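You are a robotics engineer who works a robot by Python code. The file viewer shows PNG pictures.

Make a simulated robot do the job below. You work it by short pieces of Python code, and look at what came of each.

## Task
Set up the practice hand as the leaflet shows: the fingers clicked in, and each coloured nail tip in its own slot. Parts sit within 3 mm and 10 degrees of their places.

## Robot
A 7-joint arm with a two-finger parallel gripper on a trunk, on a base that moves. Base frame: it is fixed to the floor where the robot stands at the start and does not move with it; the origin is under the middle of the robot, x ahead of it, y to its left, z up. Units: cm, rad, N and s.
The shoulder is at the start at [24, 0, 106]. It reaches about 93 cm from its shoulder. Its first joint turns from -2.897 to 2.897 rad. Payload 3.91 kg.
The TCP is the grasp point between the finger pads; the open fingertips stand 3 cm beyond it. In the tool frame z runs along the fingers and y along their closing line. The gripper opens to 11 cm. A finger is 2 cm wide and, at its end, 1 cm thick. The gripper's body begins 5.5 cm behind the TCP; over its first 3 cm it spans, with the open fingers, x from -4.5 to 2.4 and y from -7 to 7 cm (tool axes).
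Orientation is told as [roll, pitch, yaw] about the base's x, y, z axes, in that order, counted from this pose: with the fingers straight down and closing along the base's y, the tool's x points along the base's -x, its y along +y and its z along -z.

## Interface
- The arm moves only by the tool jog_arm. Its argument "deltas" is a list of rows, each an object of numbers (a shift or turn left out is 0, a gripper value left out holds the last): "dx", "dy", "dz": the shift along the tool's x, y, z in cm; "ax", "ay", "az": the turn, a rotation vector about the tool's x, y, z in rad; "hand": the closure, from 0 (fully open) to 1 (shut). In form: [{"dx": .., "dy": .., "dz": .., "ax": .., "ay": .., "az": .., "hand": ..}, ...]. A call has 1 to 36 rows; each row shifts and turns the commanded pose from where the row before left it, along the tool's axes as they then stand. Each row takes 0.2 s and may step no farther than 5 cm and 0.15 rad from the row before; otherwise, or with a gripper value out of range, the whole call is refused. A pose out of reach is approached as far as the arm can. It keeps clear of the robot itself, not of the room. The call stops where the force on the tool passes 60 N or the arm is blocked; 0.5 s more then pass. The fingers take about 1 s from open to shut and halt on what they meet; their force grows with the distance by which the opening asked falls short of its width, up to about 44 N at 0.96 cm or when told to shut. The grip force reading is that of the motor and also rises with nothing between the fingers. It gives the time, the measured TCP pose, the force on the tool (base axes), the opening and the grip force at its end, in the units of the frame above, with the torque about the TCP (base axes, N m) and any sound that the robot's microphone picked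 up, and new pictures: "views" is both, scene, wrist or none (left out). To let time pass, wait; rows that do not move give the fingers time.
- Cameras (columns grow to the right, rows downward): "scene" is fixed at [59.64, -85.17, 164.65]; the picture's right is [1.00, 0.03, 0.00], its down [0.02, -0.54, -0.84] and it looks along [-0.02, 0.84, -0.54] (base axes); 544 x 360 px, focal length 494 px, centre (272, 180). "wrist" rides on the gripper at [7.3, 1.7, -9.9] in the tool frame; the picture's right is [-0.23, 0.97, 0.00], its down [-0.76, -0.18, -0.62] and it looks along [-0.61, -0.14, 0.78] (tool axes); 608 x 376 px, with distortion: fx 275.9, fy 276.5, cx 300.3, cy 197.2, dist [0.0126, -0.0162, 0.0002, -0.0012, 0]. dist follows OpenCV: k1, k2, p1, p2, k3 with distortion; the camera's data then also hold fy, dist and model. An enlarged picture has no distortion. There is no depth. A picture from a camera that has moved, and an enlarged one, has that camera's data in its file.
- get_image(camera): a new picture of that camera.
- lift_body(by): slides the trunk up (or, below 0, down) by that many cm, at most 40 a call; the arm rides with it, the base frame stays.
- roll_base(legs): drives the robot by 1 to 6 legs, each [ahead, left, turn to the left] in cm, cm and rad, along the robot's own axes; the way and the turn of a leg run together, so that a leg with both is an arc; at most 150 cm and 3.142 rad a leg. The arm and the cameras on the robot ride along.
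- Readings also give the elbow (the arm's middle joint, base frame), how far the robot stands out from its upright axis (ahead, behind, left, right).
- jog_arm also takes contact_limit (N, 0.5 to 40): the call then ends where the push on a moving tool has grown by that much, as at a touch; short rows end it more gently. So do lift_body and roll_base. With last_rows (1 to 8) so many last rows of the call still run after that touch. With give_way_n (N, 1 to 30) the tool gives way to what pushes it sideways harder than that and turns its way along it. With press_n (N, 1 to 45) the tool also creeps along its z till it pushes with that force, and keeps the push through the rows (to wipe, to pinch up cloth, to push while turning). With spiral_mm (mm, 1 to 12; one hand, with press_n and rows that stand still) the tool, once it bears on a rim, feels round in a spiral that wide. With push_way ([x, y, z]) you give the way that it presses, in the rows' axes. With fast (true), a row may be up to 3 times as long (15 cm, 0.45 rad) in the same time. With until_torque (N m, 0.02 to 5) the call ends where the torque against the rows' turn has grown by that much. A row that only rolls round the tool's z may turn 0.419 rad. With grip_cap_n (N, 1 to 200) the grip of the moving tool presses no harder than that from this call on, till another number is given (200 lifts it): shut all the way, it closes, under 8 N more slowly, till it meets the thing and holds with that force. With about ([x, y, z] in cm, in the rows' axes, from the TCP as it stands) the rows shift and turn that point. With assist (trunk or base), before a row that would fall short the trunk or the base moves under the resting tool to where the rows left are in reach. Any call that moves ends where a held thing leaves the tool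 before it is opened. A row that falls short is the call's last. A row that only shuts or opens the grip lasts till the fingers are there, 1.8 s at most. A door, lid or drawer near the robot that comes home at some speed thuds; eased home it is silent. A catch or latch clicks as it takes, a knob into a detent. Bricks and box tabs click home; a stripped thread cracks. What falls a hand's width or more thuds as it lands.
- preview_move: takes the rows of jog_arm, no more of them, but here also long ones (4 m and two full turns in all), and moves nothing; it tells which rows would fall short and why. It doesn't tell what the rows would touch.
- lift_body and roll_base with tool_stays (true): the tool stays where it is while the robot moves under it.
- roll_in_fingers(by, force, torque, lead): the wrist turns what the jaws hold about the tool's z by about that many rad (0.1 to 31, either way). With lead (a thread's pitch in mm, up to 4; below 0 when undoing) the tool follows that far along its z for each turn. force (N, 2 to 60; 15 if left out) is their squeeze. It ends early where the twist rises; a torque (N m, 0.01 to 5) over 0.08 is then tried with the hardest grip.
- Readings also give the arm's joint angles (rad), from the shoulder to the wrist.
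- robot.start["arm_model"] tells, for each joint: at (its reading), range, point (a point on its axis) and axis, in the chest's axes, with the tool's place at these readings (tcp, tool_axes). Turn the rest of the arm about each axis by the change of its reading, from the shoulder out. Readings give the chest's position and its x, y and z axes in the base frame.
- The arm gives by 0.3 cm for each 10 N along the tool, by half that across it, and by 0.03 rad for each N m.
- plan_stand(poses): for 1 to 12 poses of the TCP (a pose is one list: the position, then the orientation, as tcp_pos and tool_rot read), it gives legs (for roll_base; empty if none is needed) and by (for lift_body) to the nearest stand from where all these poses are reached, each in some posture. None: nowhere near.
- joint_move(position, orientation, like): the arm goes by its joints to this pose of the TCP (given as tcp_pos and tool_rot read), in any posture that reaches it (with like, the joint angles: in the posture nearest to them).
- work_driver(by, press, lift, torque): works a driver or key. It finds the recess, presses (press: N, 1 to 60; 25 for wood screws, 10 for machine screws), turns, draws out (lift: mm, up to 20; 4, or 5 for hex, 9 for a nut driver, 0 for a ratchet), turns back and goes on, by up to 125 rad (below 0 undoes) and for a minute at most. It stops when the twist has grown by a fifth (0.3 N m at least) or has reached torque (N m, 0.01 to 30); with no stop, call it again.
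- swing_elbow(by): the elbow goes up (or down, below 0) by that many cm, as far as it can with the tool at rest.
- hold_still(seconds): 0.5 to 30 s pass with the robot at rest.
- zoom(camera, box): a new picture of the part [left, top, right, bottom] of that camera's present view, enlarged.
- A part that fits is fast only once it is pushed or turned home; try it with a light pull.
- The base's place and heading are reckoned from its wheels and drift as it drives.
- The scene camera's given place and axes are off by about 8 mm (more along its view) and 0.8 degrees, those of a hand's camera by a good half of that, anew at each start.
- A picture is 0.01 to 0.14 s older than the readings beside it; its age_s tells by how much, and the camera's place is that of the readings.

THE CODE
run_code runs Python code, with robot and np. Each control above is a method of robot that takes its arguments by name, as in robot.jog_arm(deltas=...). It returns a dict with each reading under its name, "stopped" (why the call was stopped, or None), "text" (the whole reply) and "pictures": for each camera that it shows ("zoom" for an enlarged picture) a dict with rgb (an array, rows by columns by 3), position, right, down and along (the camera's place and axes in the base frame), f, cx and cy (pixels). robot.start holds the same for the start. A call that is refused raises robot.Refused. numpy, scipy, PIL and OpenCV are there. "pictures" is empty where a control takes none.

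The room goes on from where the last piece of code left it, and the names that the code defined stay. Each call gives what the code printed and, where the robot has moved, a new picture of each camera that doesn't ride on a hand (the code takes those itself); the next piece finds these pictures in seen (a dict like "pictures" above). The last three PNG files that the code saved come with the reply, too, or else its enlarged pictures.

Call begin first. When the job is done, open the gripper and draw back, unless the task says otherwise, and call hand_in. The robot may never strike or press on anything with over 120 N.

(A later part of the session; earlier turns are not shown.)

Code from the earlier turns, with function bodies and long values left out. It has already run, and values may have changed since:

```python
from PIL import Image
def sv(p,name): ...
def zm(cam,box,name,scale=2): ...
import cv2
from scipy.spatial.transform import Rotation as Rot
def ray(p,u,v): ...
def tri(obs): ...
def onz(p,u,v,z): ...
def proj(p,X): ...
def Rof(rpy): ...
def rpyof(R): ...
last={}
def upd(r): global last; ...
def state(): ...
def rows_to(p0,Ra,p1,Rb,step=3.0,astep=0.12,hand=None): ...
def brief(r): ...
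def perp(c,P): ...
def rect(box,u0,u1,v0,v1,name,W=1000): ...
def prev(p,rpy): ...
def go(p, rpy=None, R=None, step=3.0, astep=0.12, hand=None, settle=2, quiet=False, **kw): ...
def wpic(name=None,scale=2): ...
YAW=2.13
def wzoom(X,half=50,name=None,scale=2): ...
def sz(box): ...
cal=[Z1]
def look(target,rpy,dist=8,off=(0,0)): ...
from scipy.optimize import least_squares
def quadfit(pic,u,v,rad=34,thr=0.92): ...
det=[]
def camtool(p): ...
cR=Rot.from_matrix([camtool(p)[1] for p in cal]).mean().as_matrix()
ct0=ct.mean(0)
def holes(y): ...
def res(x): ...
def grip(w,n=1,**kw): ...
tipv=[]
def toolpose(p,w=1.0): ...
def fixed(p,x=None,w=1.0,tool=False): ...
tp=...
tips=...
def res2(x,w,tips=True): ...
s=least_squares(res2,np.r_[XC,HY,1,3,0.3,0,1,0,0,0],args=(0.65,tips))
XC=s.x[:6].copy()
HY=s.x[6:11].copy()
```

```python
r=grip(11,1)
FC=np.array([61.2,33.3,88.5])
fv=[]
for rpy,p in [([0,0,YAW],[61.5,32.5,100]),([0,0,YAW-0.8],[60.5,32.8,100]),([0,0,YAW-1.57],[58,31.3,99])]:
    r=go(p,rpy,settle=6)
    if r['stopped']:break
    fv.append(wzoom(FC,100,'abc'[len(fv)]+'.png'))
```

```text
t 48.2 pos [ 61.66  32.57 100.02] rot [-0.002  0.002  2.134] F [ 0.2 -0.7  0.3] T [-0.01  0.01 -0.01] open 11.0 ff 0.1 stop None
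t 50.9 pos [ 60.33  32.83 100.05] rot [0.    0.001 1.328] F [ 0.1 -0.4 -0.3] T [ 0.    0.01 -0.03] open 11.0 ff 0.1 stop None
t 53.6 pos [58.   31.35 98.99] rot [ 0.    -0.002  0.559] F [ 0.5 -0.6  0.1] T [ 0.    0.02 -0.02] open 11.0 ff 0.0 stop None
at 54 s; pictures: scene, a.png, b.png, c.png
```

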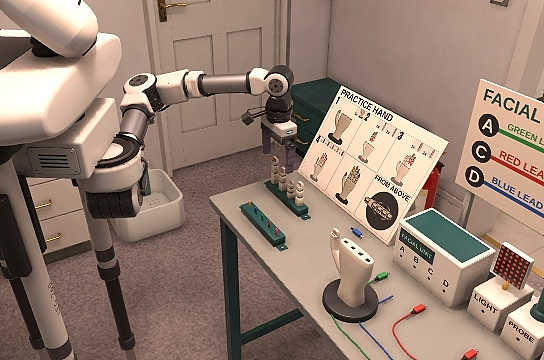

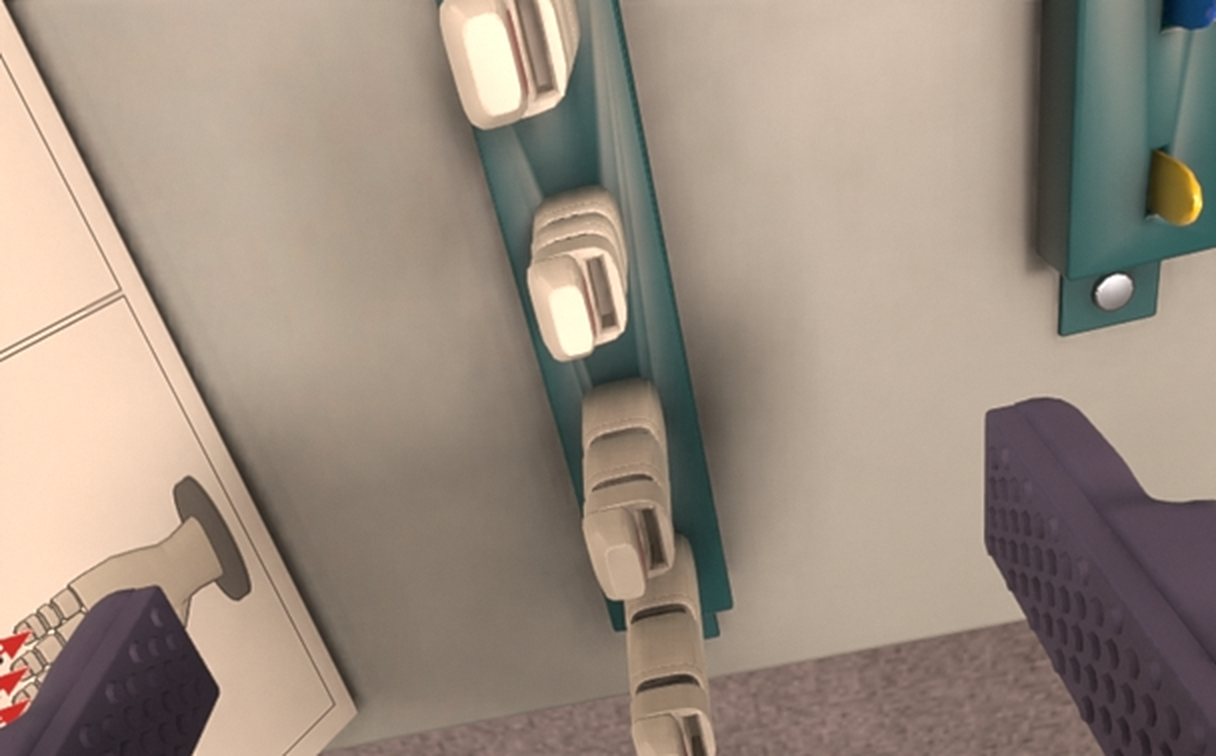

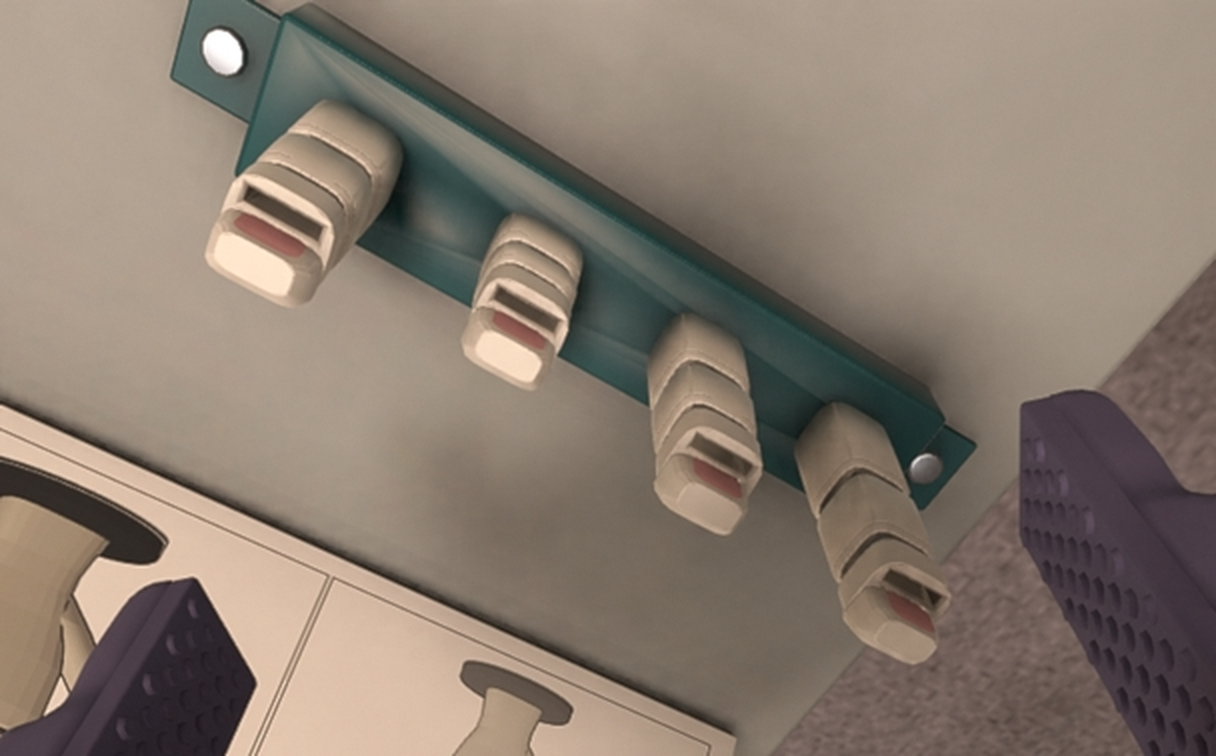

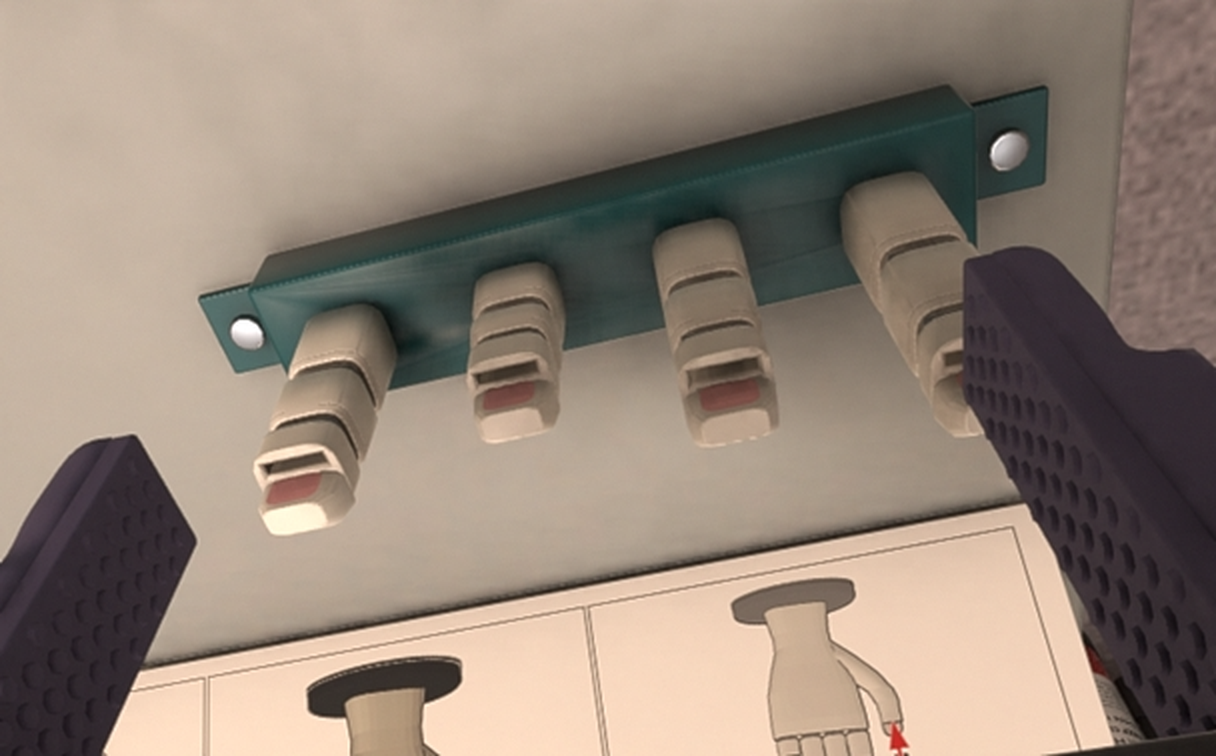

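```python
def fx(p): return fixed(p,XC,0.65)
F=[fx(p) for p in fv]
def T(*obs): 
    X,e=tri([(p,u/2-0.25,v/2-0.25) for p,u,v in obs]);return X,e
print('A',T((F[1],283,212),(F[2],294,464),(F[0],540,45)))
print('B',T((F[1],526,309),(F[2],508,373),(F[0],602,291)))
print('C',T((F[1],722,453),(F[2],724,372),(F[0],654,537)))
print('rack front near top',T((F[1],283,17),(F[2],251,290)))
print('rack front far top',T((F[1],945,421),(F[2],974,109),(F[0],733,608)))
print('screw near',T((F[1],224,51),(F[2],246,333)))
print('screw far',T((F[1],926,467),(F[2],1009,150)))
print('rack bottom near',T((F[1],310,4),(F[2],268,254)))
```

```text
A (array([63.885, 27.791, 90.571]), [0.041, 0.045, 0.032])
B (array([61.545, 31.533, 88.586]), [0.036, 0.058, 0.045])
C (array([59.091, 35.206, 90.541]), [0.062, 0.053, 0.02])
rack front near top (array([64.315, 25.311, 83.298]), [0.008, 0.008])
rack front far top (array([54.419, 40.052, 83.961]), [0.068, 0.045, 0.034])
screw near (array([66.215, 25.185, 82.231]), [0.012, 0.012])
screw far (array([55.21 , 42.2  , 82.095]), [0.011, 0.011])
rack bottom near (array([64.18 , 25.305, 81.381]), [0.007, 0.007])
at 54 s; pictures: none, as the robot has not moved
```

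```python
def ortho(p,c,e1,e2,h1=2.0,h2=2.0,sc=100,grid=0.5,marks=()):
    # picture of the plane through c: e1 to the right, e2 up
    c=np.array(c,float);e1=np.array(e1,float);e2=np.array(e2,float)
    W,H=int(2*h1*sc),int(2*h2*sc)
    src=np.float32([proj(p,c+a*h1*e1+b*h2*e2) for a,b in [(-1,1),(1,1),(1,-1),(-1,-1)]])
    M=cv2.getPerspectiveTransform(src,np.float32([[0,0],[W,0],[W,H],[0,H]]))
    im=cv2.warpPerspective(np.asarray(p['rgb']).astype(np.uint8),M,(W,H),flags=cv2.INTER_CUBIC)
    if grid:
        ov=im.copy()
        for g in np.arange(-np.floor(h1/grid)*grid,h1+1e-6,grid):
            x=int(round(W/2+g*sc));cv2.line(ov,(x,0),(x,H),(255,0,0) if abs(g)<1e-6 else (0,120,255),1)
        for g in np.arange(-np.floor(h2/grid)*grid,h2+1e-6,grid):
            y=int(round(H/2-g*sc));cv2.line(ov,(0,y),(W,y),(255,0,0) if abs(g)<1e-6 else (0,120,255),1)
        im=cv2.addWeighted(im,0.55,ov,0.45,0)
    return im
def save(ims,name,cols=None):
    cols=cols or len(ims);ims=list(ims)
    while len(ims)%cols: ims.append(ims[0]*0)
    Image.fromarray(np.vstack([np.hstack(ims[i:i+cols]) for i in range(0,len(ims),cols)])).save(name)
aR=2.145;eR=np.array([np.cos(aR),np.sin(aR),0]);nR=np.array([-eR[1],eR[0],0]);UP=np.array([0,0,1.])
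sA=np.array([63.885,27.791,90.56]);sB=np.array([61.52,31.52,88.586]);sC=np.array([59.091,35.206,90.56]);sD=sC+4.41*eR;sD[2]=91.7
ims=[ortho(F[k],s_,-eR,-nR,1.8,1.8) for k in range(3) for s_ in (sA,sB,sC,sD)]
save(ims,'a.png',4)
mid=(np.array([66.215,25.185,0])+[55.21,42.2,0])/2
for s_ in (sA,sB,sC): print((s_-mid)@eR,(s_-mid)@nR)
```

```text
-6.678242801939664 0.5417855464490016
-2.2626923690985774 0.5020316153620967
2.151516830370932 0.5393698440130247
at 54 s; pictures: a.png
```

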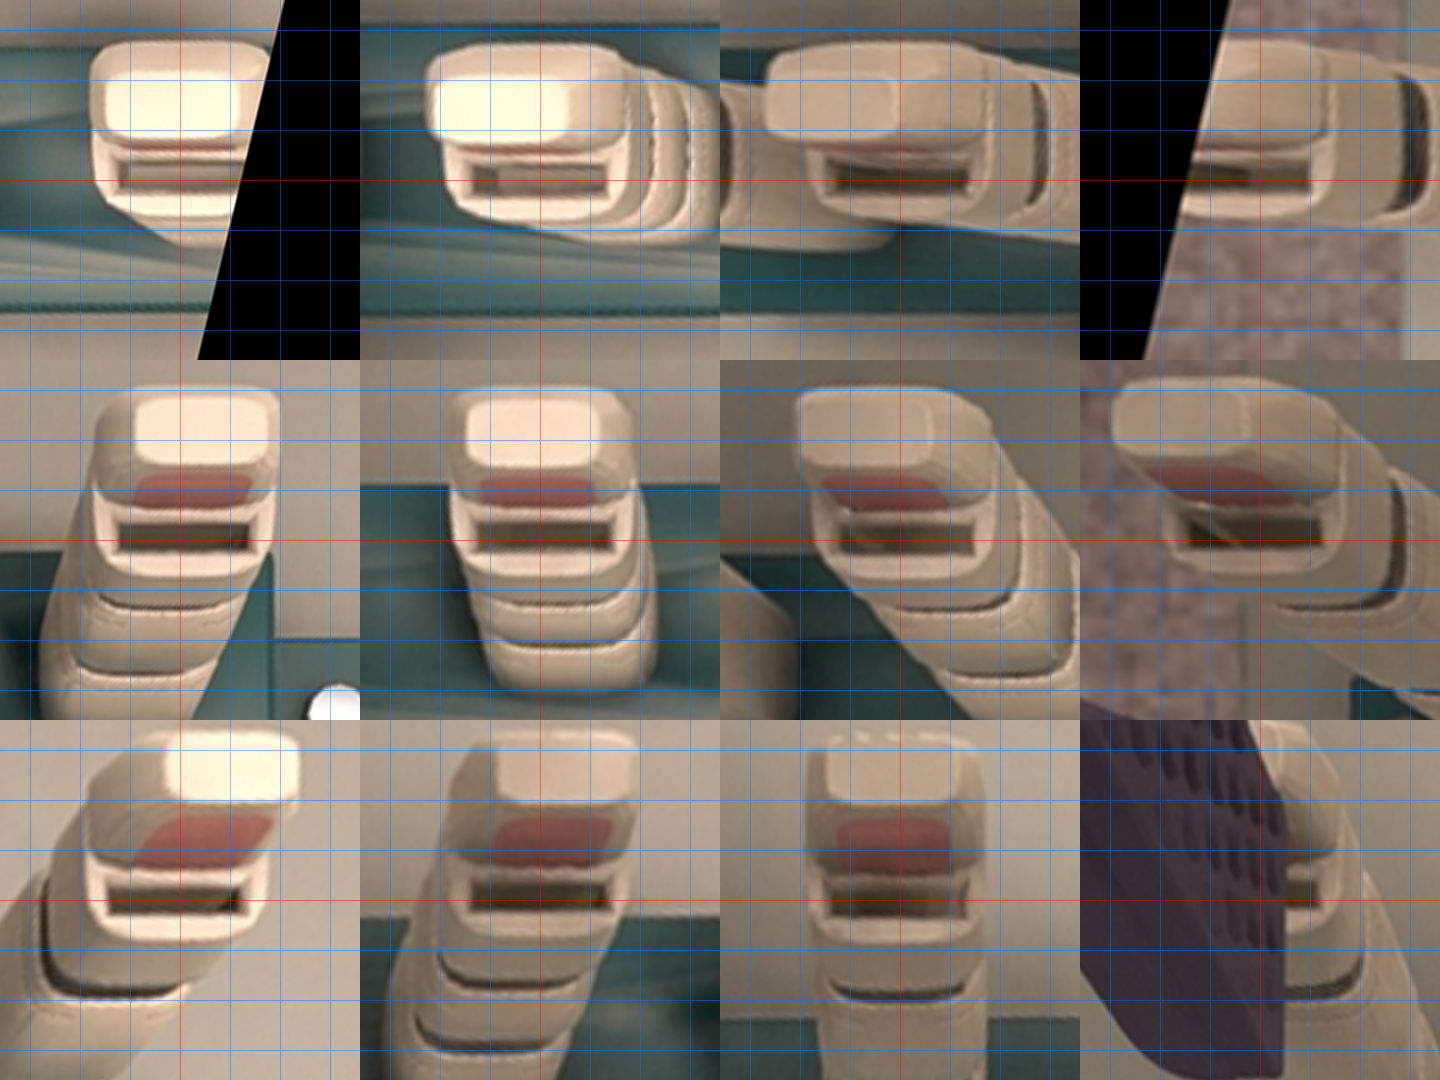

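```python
def pose_now():
    p=wpic();return toolpose(p,0.6)
def goto(p,rpy,tol=0.08,atol=0.004,it=3,settle=5,**kw):
    p=np.array(p,float);Rb=Rof(rpy)
    r=go(p,rpy,settle=settle,quiet=True,**kw)
    for i in range(it):
        if r['stopped']:break
        t,R=pose_now();e=p-t;ea=Rot.from_matrix(R.T@Rb).as_rotvec()
        print('  err',e,ea)
        if np.abs(e).max()<tol and np.abs(ea).max()<atol:break
        r=upd(robot.jog_arm(deltas=rows_to(t,R,p,Rb)+[{}]*settle))
    brief(r);return r
cen={k:np.r_[(mid+eR*(o-0.055))[:2],0]+0.02*nR for k,o in zip('ABCD',(-6.6,-2.2,2.2,6.6))}
topz=dict(A=90.56,B=88.59,C=90.56,D=91.7)
r=go([*cen['A'][:2],99],[0,0,aR],hand=1-4.5/11,settle=1)
r=goto([*cen['A'][:2],96],[0,0,aR])
def toolortho(z,depth,c=(0,0),h1=2,h2=2,sc=150):
    q=fixed(z,XC,tool=True)
    return ortho(q,[c[0],c[1],depth],[1,0,0],[0,-1,0],h1,h2,sc)
z=wzoom([*cen['A'][:2],90.56],35,'a.png')
t,R=toolpose(z,0.6)
save([toolortho(z,t[2]-90.56)],'b.png')
```

```text
t 56.8 pos [64.48 28.14 99.  ] rot [ 0.003 -0.002  2.143] F [ 0.5  0.1 -0.8] T [ 0.03 -0.02  0.  ] open 4.55 ff 0.0 stop None
  err [0.169 0.143 0.143] [-0.004  0.    -0.005]
  err [ 0.018 -0.002 -0.101] [0.004 0.005 0.005]
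  err [ 0.037 -0.132  0.005] [-0.001 -0.008 -0.004]
t 62.1 pos [64.32 27.81 95.84] rot [-0.003  0.     2.151] F [-0.5  0.7  0.2] T [-0.01  0.01 -0.01] open 4.55 ff 0.0 stop None
at 62 s; pictures: scene, a.png, b.png
```

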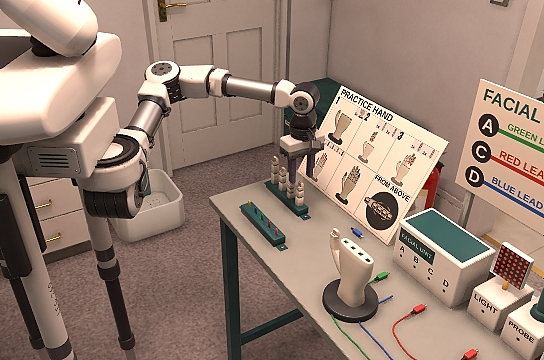

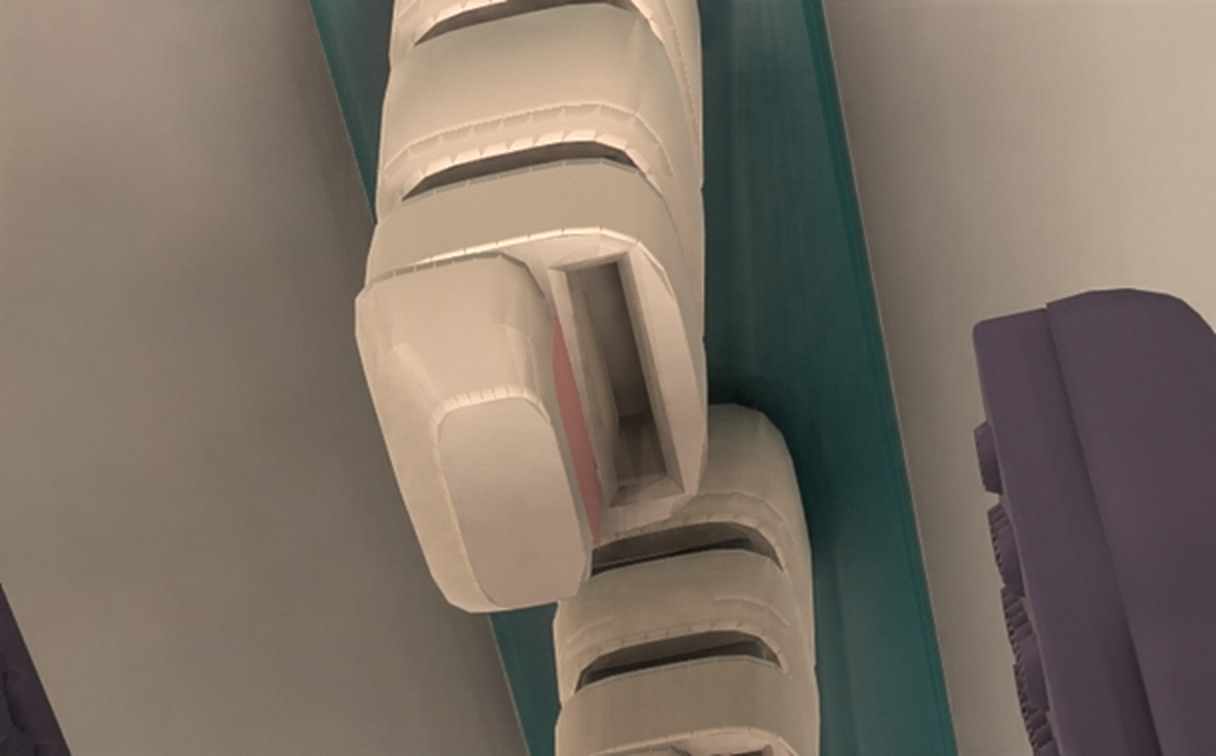

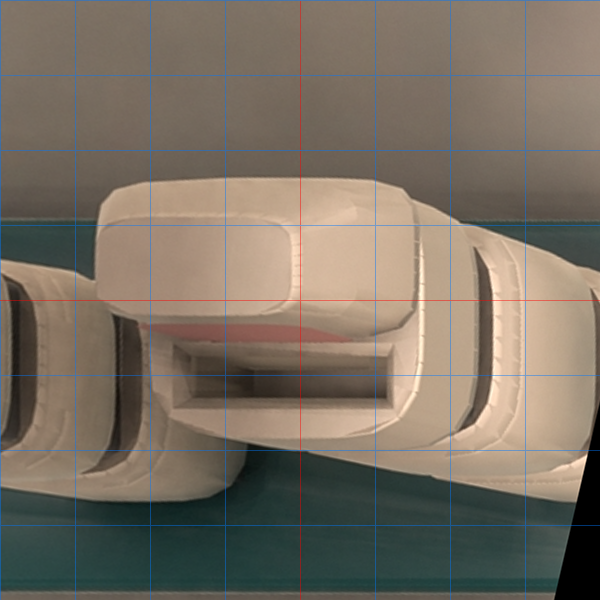

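```python
def rel(dx=0,dy=0,dz=0,ax=0,ay=0,az=0,n=None,settle=4,step=2.0,hand=None,quiet=False,**kw):
    n=n or int(max(1,np.ceil(np.linalg.norm([dx,dy,dz])/step),np.ceil(np.linalg.norm([ax,ay,az])/0.1)))
    row=dict(dx=dx/n,dy=dy/n,dz=dz/n,ax=ax/n,ay=ay/n,az=az/n)
    row={k:float(v) for k,v in row.items()}
    if hand is not None:row['hand']=float(hand)
    r=upd(robot.jog_arm(deltas=[row]*n+[{}]*settle,**kw))
    if not quiet: brief(r)
    snd=[l for l in r['text'].split('\n') if any(w in l.lower() for w in('sound','click','thud','heard','felt','sank','touch'))]
    if snd:print(snd)
    return r
r=rel(dx=-0.11,dz=7.2,contact_limit=6)
t,R=pose_now();print(t,rpyof(R))
z=wzoom([*cen['A'][:2],87],90,'a.png')
p=zm('scene',[265,150,335,220],'b.png')
```

```text
t 65.9 pos [64.49 27.96 88.69] rot [-0.003  0.     2.151] F [ 0.2 -0.4  0.3] T [-0.02 -0.03 -0.01] open 4.55 ff 0.1 stop None
[64.481 28.036 88.626] [-0.004  0.001  2.151]
at 66 s; pictures: scene, a.png, b.png
```

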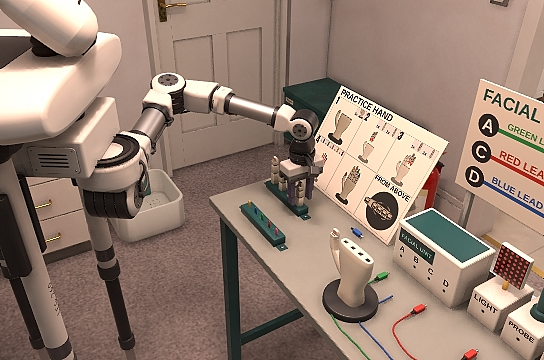

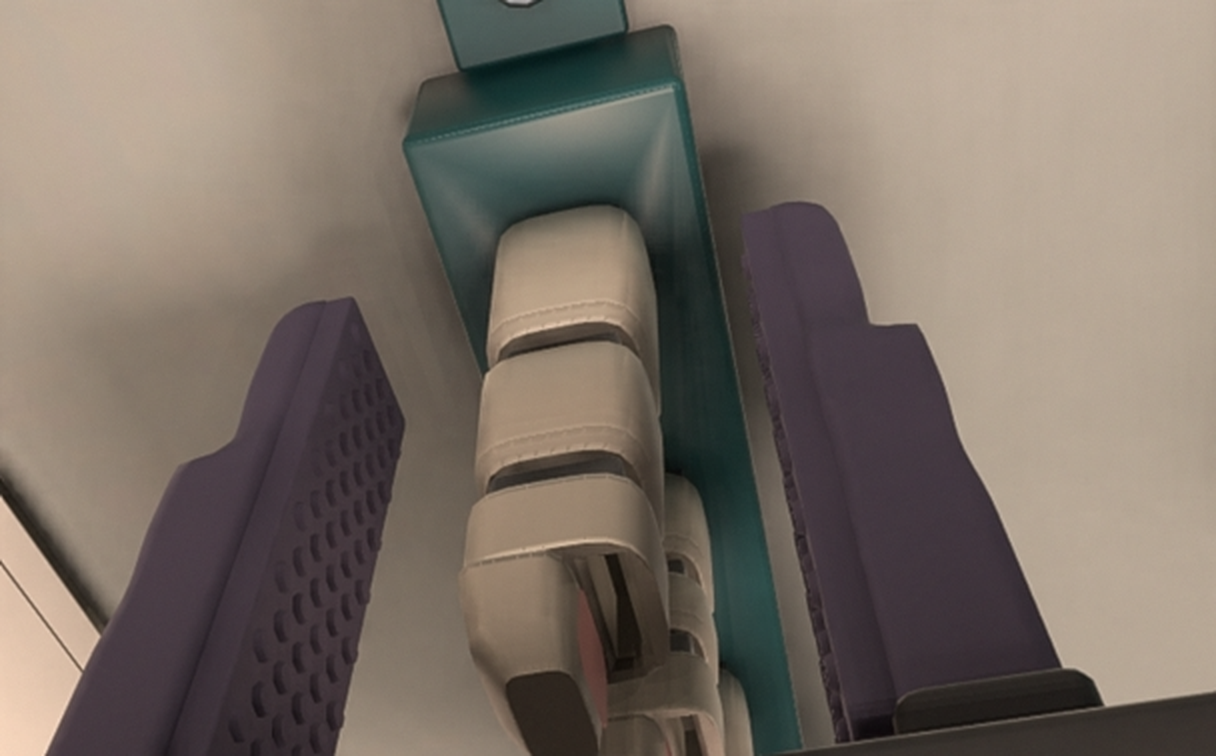

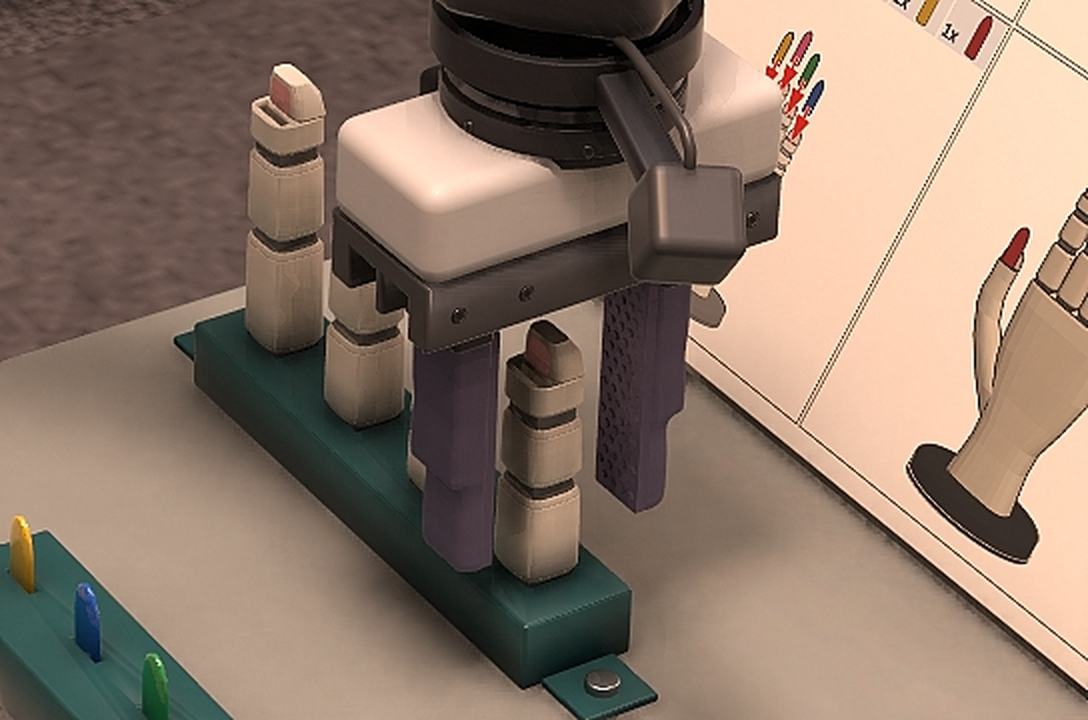

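```python
def tzoom(Pt,half=45,name=None):
    t,R=np.array(last['tcp_pos']),Rof(last['tool_rot'])
    p=wpic();q=fixed(p,XC,tool=True);u,v=proj(q,Pt)
    hw=half*608/376
    u=min(max(u,hw),608-hw);v=min(max(v,half),376-half)
    z=dict(robot.zoom(camera='wrist',box=[int(round(u-hw)),int(round(v-half)),int(round(u+hw)),int(round(v+half))])['pictures']['zoom'])
    z['tcp']=t;z['R']=R
    if name:
        im=Image.fromarray(np.asarray(z['rgb']).astype(np.uint8));im.resize((im.width*2,im.height*2),Image.LANCZOS).save(name)
    return z
z0=tzoom([0,0,0],90)
i0=toolortho(z0,88.65-90.56)
r=upd(robot.jog_arm(deltas=[{'hand':1.0}]+[{}]*4,grip_cap_n=15));brief(r)
r=upd(robot.jog_arm(deltas=[{'hand':1.0}]+[{}]*4,grip_cap_n=200));brief(r);print(r['mean force'])
z1=tzoom([0,0,0],90,'a.png')
save([i0,toolortho(z1,88.65-90.56)],'b.png')
```

```text
t 69.3 pos [64.35 28.14 88.67] rot [ 0.003 -0.002  2.151] F [-3.4 -1.2 -0.5] T [-0.04  0.12 -0.04] open 1.76 ff 12.8 stop None
t 70.4 pos [64.35 28.14 88.67] rot [0.003 0.001 2.152] F [-2.9 -1.  -0.3] T [-0.07  0.14 -0.02] open 1.72 ff 43.1 stop None
[-2.86, -1.42, 0.21]
at 70 s; pictures: scene, a.png, b.png
```

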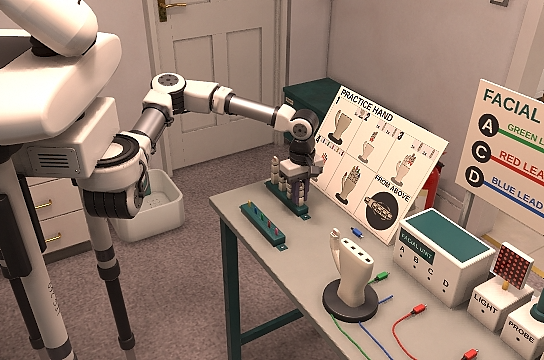

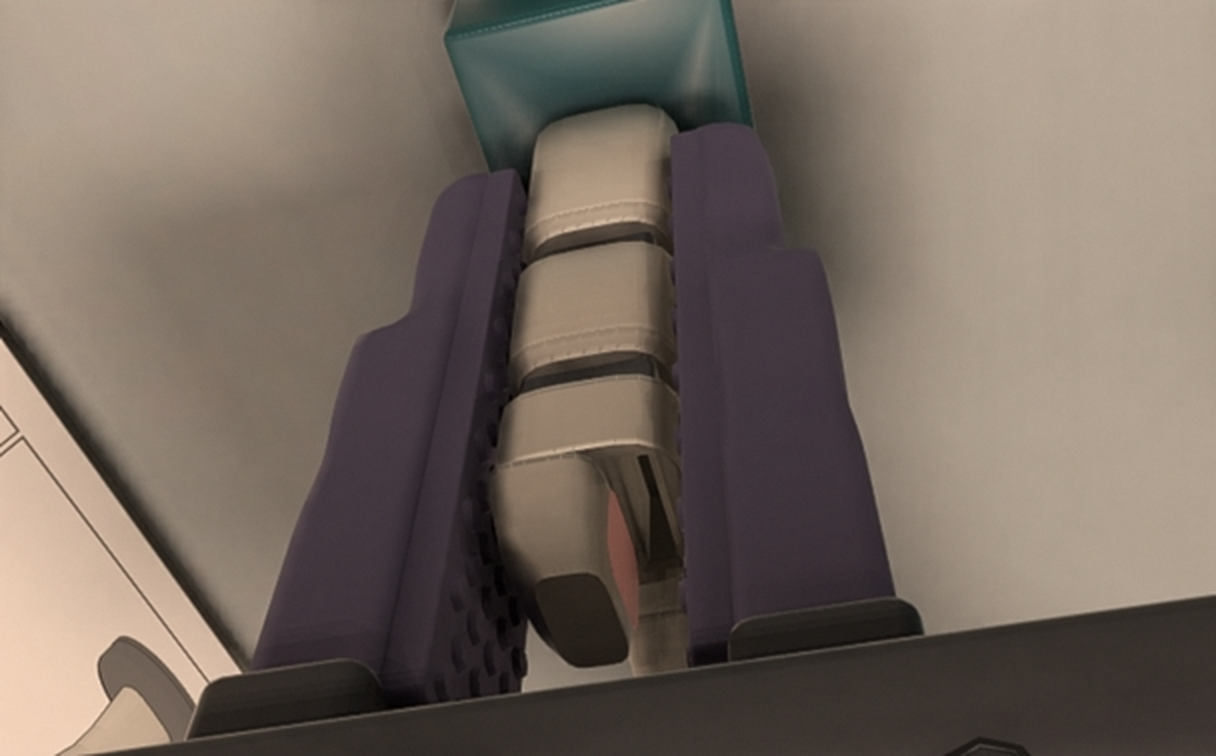

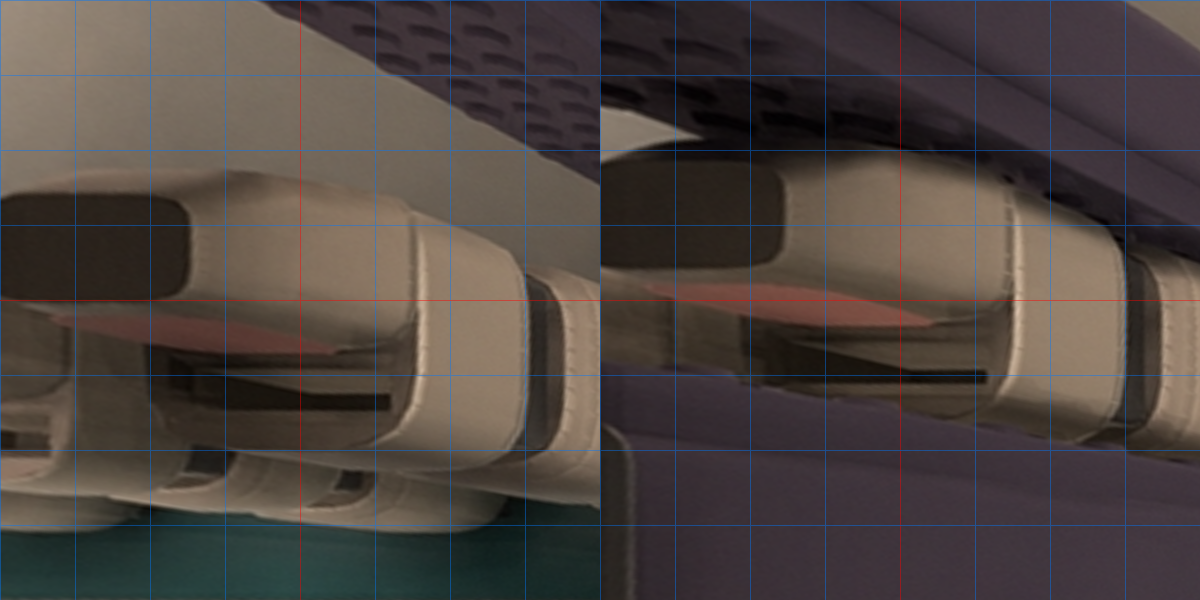

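```python
tg,Rg_=pose_now();print(tg,rpyof(Rg_))
r=rel(dy=0.05,dz=-3,step=1,contact_limit=15)
r=rel(dz=-4,step=2)
z2=tzoom([0,0,2],90,'a.png')
p=zm('scene',[275,150,325,200],'b.png')
zr=tzoom([0,0,12],32,'c.png')
```

```text
[64.392 28.104 88.671] [0.004 0.002 2.151]
t 72.6 pos [64.34 28.03 91.7 ] rot [-0.001  0.     2.15 ] F [1.  0.  0.1] T [0.02 0.   0.02] open 1.72 ff 43.1 stop None
t 73.9 pos [64.08 27.8  95.83] rot [-0.001  0.     2.15 ] F [-0.7  0.8  0.2] T [0.   0.03 0.03] open 1.72 ff 43.2 stop None
at 74 s; pictures: scene, a.png, b.png, c.png
```

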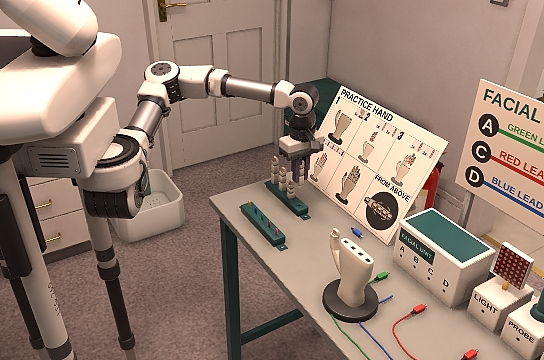

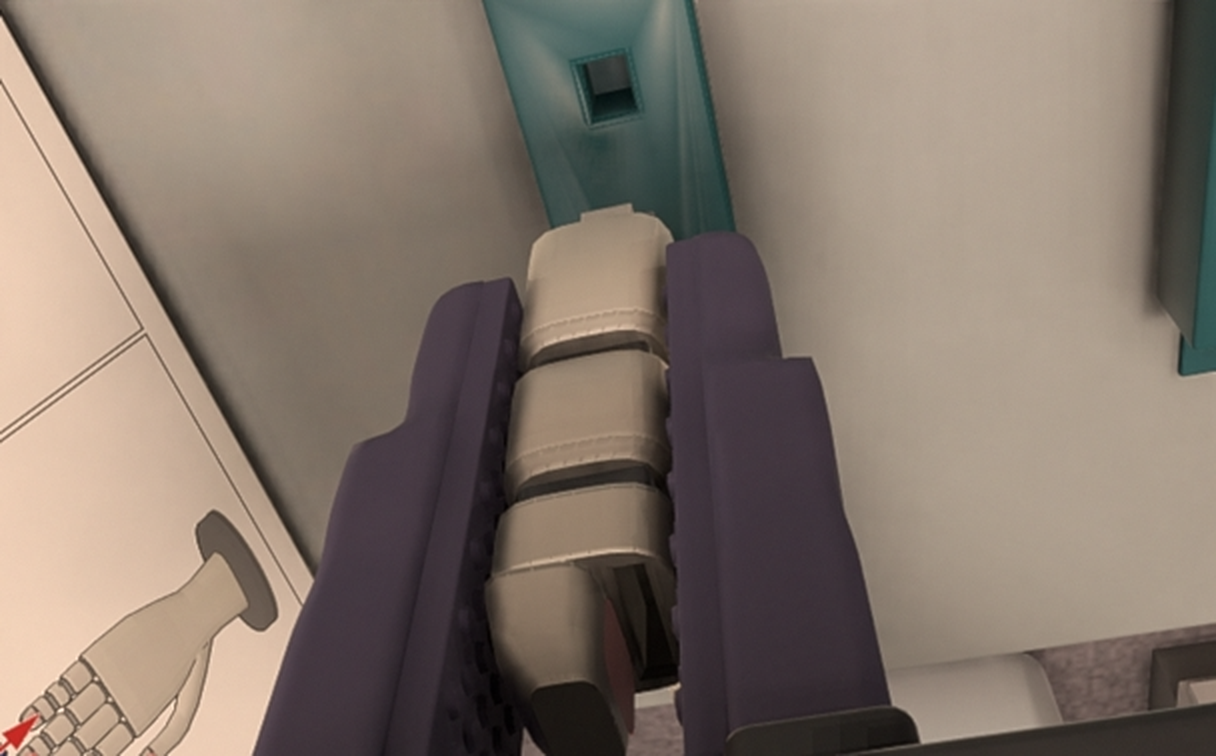

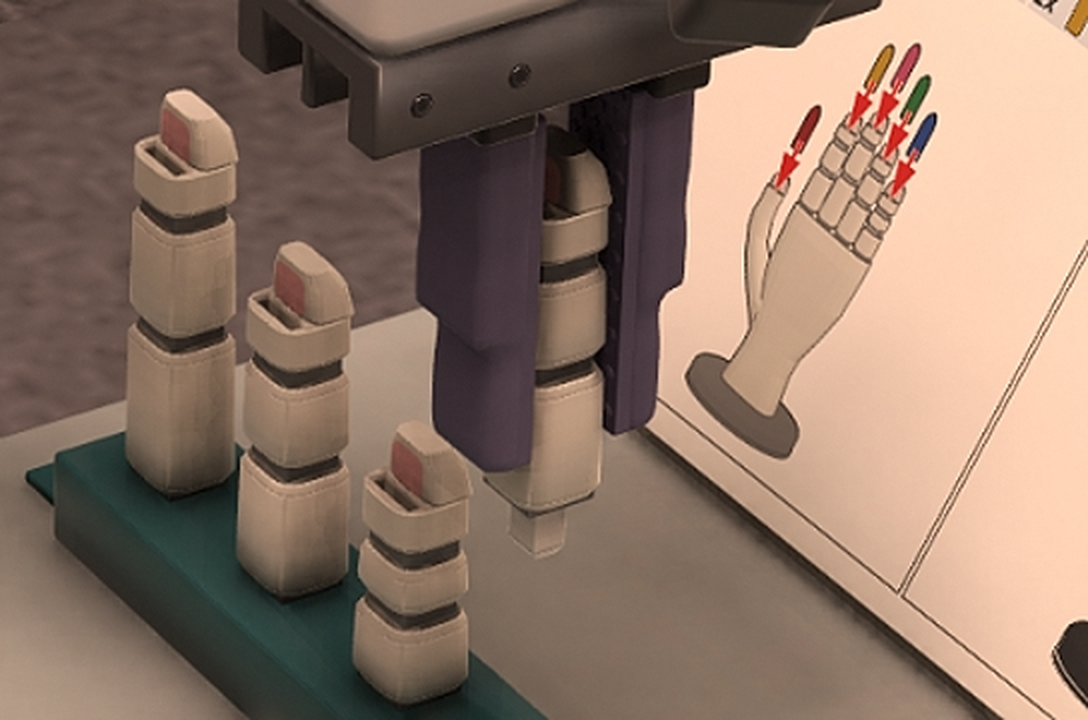

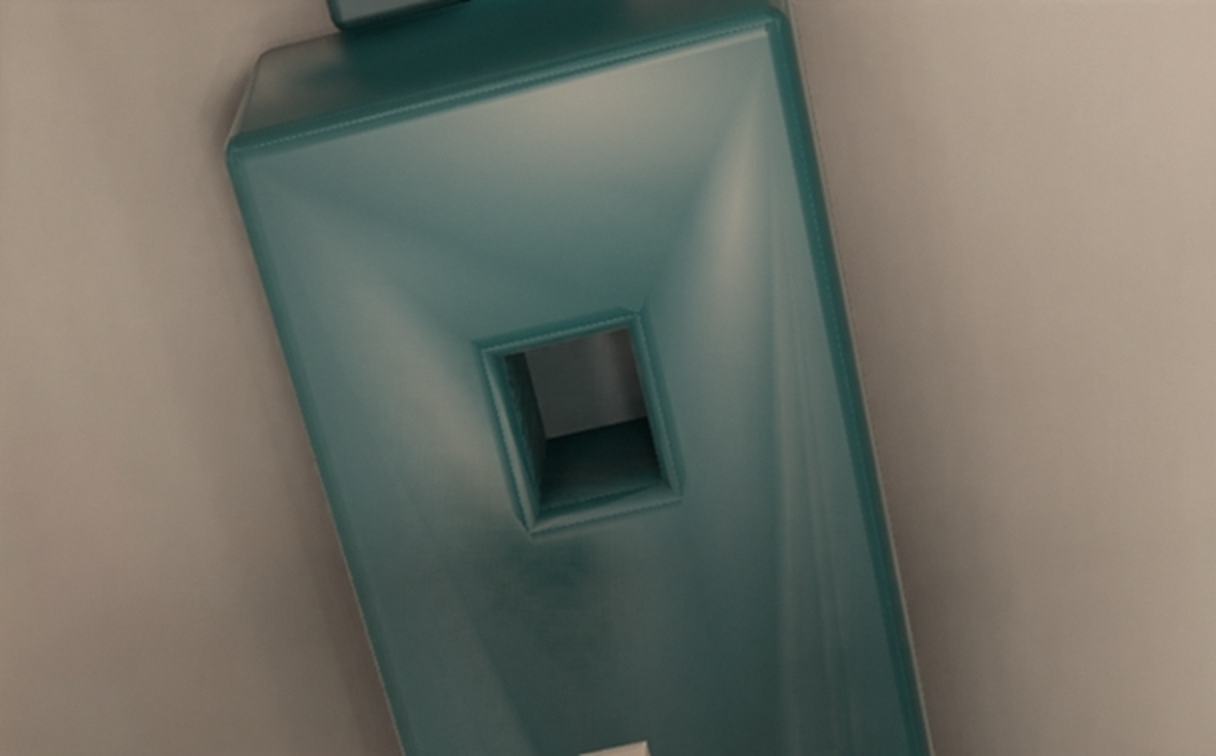

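```python
q0=fx(z0);qr=fx(zr)
# rack top corners: seen before the grip (z0 is the same view as an earlier picture) and now
print(tri([(F[2],251/2,290/2),(F[1],283/2,17/2),(qr,772/2,16/2),(fx(z1),747/2,-60/2)][:3]))
print(tri([(qr,229/2,152/2),(fx(z1),446/2,36/2)]))
for zz in (83.6,83.8,84.0):
    P=np.array([onz(qr,u/2,v/2,zz) for u,v in [(481,346),(637,312),(680,497),(530,532)]]);print(zz,P.mean(0),np.linalg.norm(P-np.roll(P,1,0),axis=1),cen['A'])
zp=tzoom([0,0,5.5],31,'a.png')
save([toolortho(zp,6.2,h1=1.5,h2=1.5,sc=200),toolortho(zp,4.7,h1=1.5,h2=1.5,sc=200)],'b.png')
```

```text
(array([64.022, 25.362, 83.929]), [0.075, 0.097, 0.077])
(array([66.89 , 27.213, 83.999]), [0.033, 0.033])
83.6 [64.186 28.199 83.6  ] [1.295 1.054 1.271 1.055] [64.31  28.094  0.   ]
83.8 [64.206 28.129 83.8  ] [1.283 1.044 1.259 1.045] [64.31  28.094  0.   ]
84.0 [64.226 28.058 84.   ] [1.271 1.034 1.247 1.035] [64.31  28.094  0.   ]
at 74 s; pictures: a.png, b.png
```

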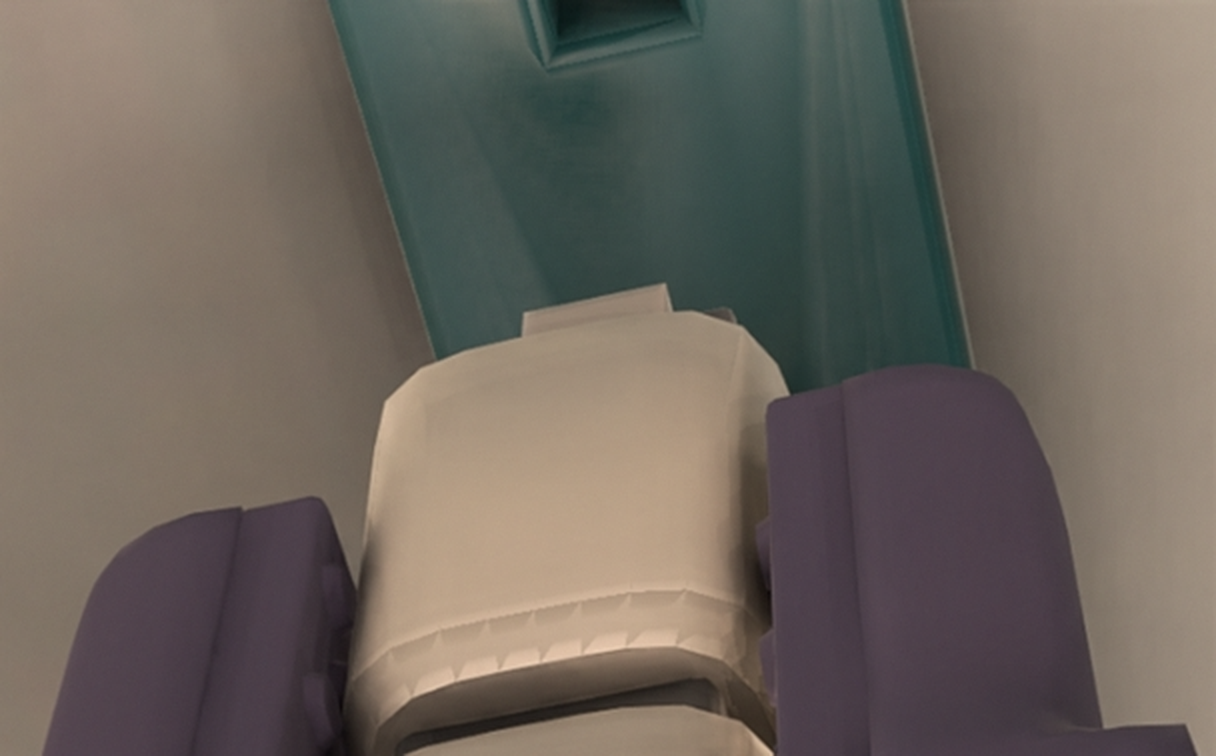

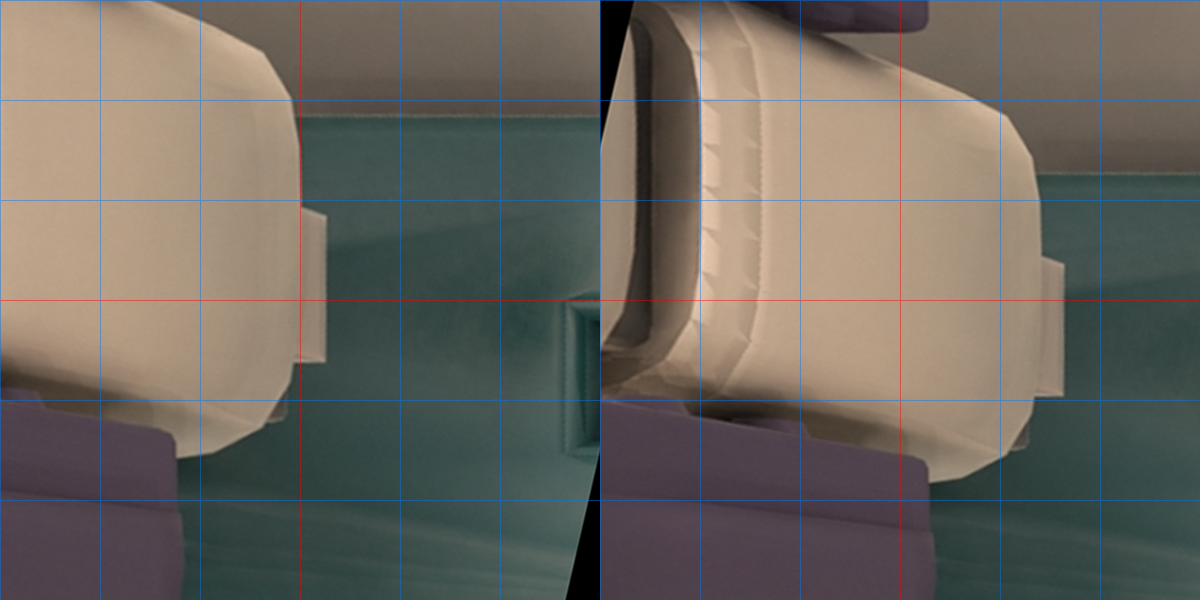

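```python
H,eH=holes(HY);aH=HY[3];print(H,aH)
RH=Rof([0,0,aH])
peg=np.array([-0.17,-0.01,5.95])
r=go([64.1,27.8,107],[0,0,aH],settle=1)
tgt=H[0]-RH@peg+[0,0,3]
r=go([tgt[0],tgt[1],107],[0,0,aH],settle=3)
r=go(tgt,[0,0,aH],settle=6,step=1)
def holes_in_tool(z,idx,zp=None):
    q=fx(z);t,R=toolpose(z,0.65);out={}
    for k in idx:
        u,v=proj(q,H[k])
        rad=int(np.linalg.norm(proj(q,H[k]+0.95*eH)-[u,v]))+3
        d=quadfit(z,u,v,rad=rad)
        if d is None: print(k,'none');continue
        X=onz(q,*d[1],HY[2]);out[k]=R.T@(X-t);print(k,'world',X,'tool',out[k])
    return out
z=wzoom(H[1],75,'a.png')
o=holes_in_tool(z,range(4))
```

```text
[[73.451 -2.99  96.896]
 [74.767 -4.893 96.896]
 [76.084 -6.796 96.896]
 [77.4   -8.699 96.896]] 2.1759714793521936
t 75.2 pos [ 64.26  28.05 107.17] rot [0.001 0.002 2.172] F [-0.5 -0.8 -0.4] T [0.01 0.   0.01] open 1.72 ff 43.3 stop None
t 78.1 pos [ 73.42  -3.04 106.43] rot [-0.002 -0.002  2.172] F [ 0.6  0.  -0.3] T [-0.01 -0.03  0.02] open 1.72 ff 42.7 stop None
t 79.6 pos [ 73.67  -3.22 105.96] rot [-0.002 -0.003  2.183] F [0.1 0.3 0.2] T [ 0.01 -0.02 -0.01] open 1.72 ff 43.1 stop None
0 world [73.473 -3.062 96.896] tool [-0.13   0.043  9.002]
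1 world [74.783 -4.961 96.896] tool [2.177 0.06  8.995]
2 world [76.094 -6.852 96.896] tool [4.478 0.073 8.988]
3 none
at 80 s; pictures: scene, a.png
```

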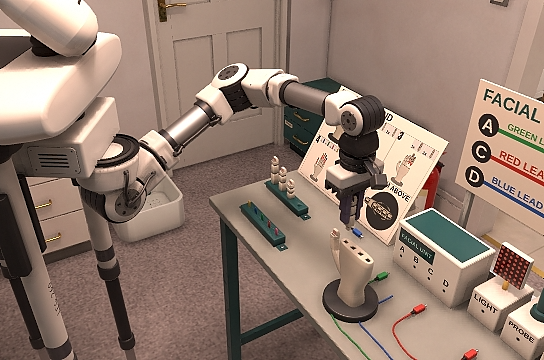

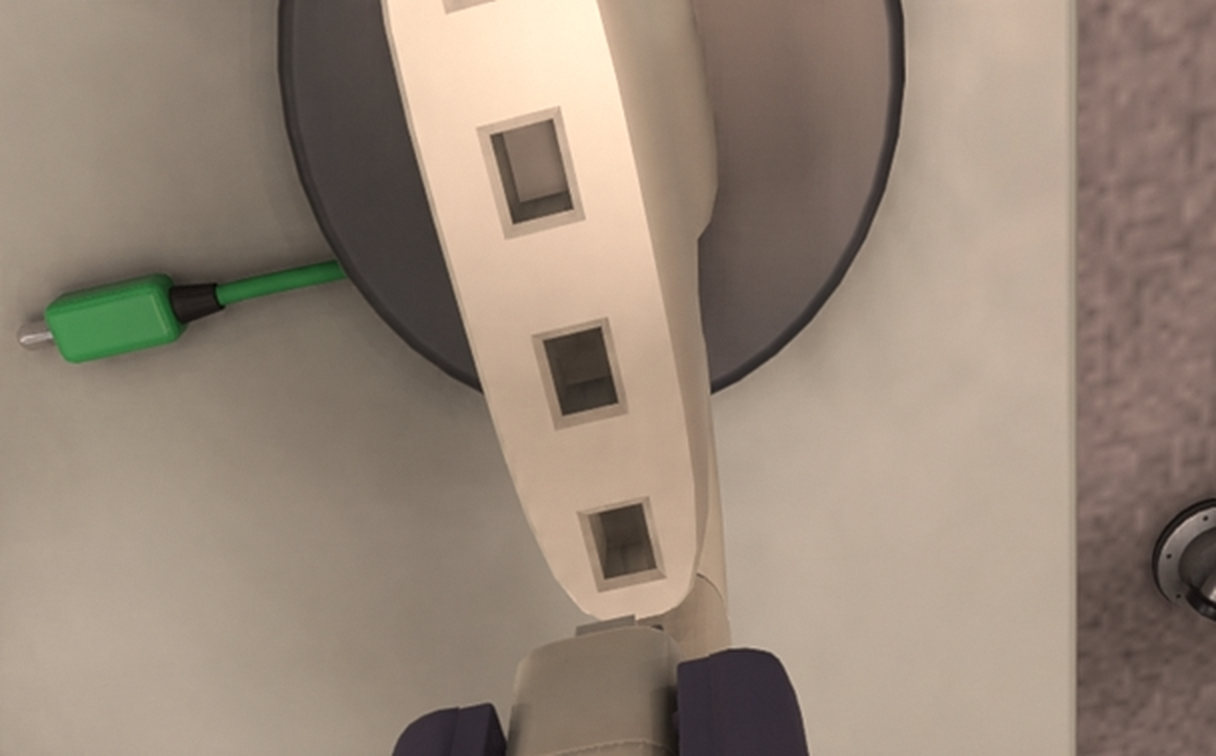

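```python
r=rel(dx=0.04,dy=0.05,dz=2.5,step=0.5,contact_limit=4,settle=5)
z=wzoom(H[1],65,'a.png')
o=holes_in_tool(z,[1,2])
t,R=toolpose(z,0.65)
save([toolortho(z,t[2]-HY[2],c=(0.8,0),h1=2.5,h2=1.5,sc=200)],'b.png')
p=zm('scene',[325,215,375,260],'c.png')
```

```text
t 82.0 pos [ 73.64  -3.33 103.54] rot [-0.002 -0.003  2.183] F [ 0.4  0.3 -0.4] T [-0.01  0.02  0.  ] open 1.72 ff 43.5 stop None
1 world [74.715 -4.869 96.896] tool [ 1.98  -0.019  6.63 ]
2 world [76.033 -6.777 96.896] tool [ 4.298 -0.004  6.624]
at 82 s; pictures: scene, a.png, b.png, c.png
```

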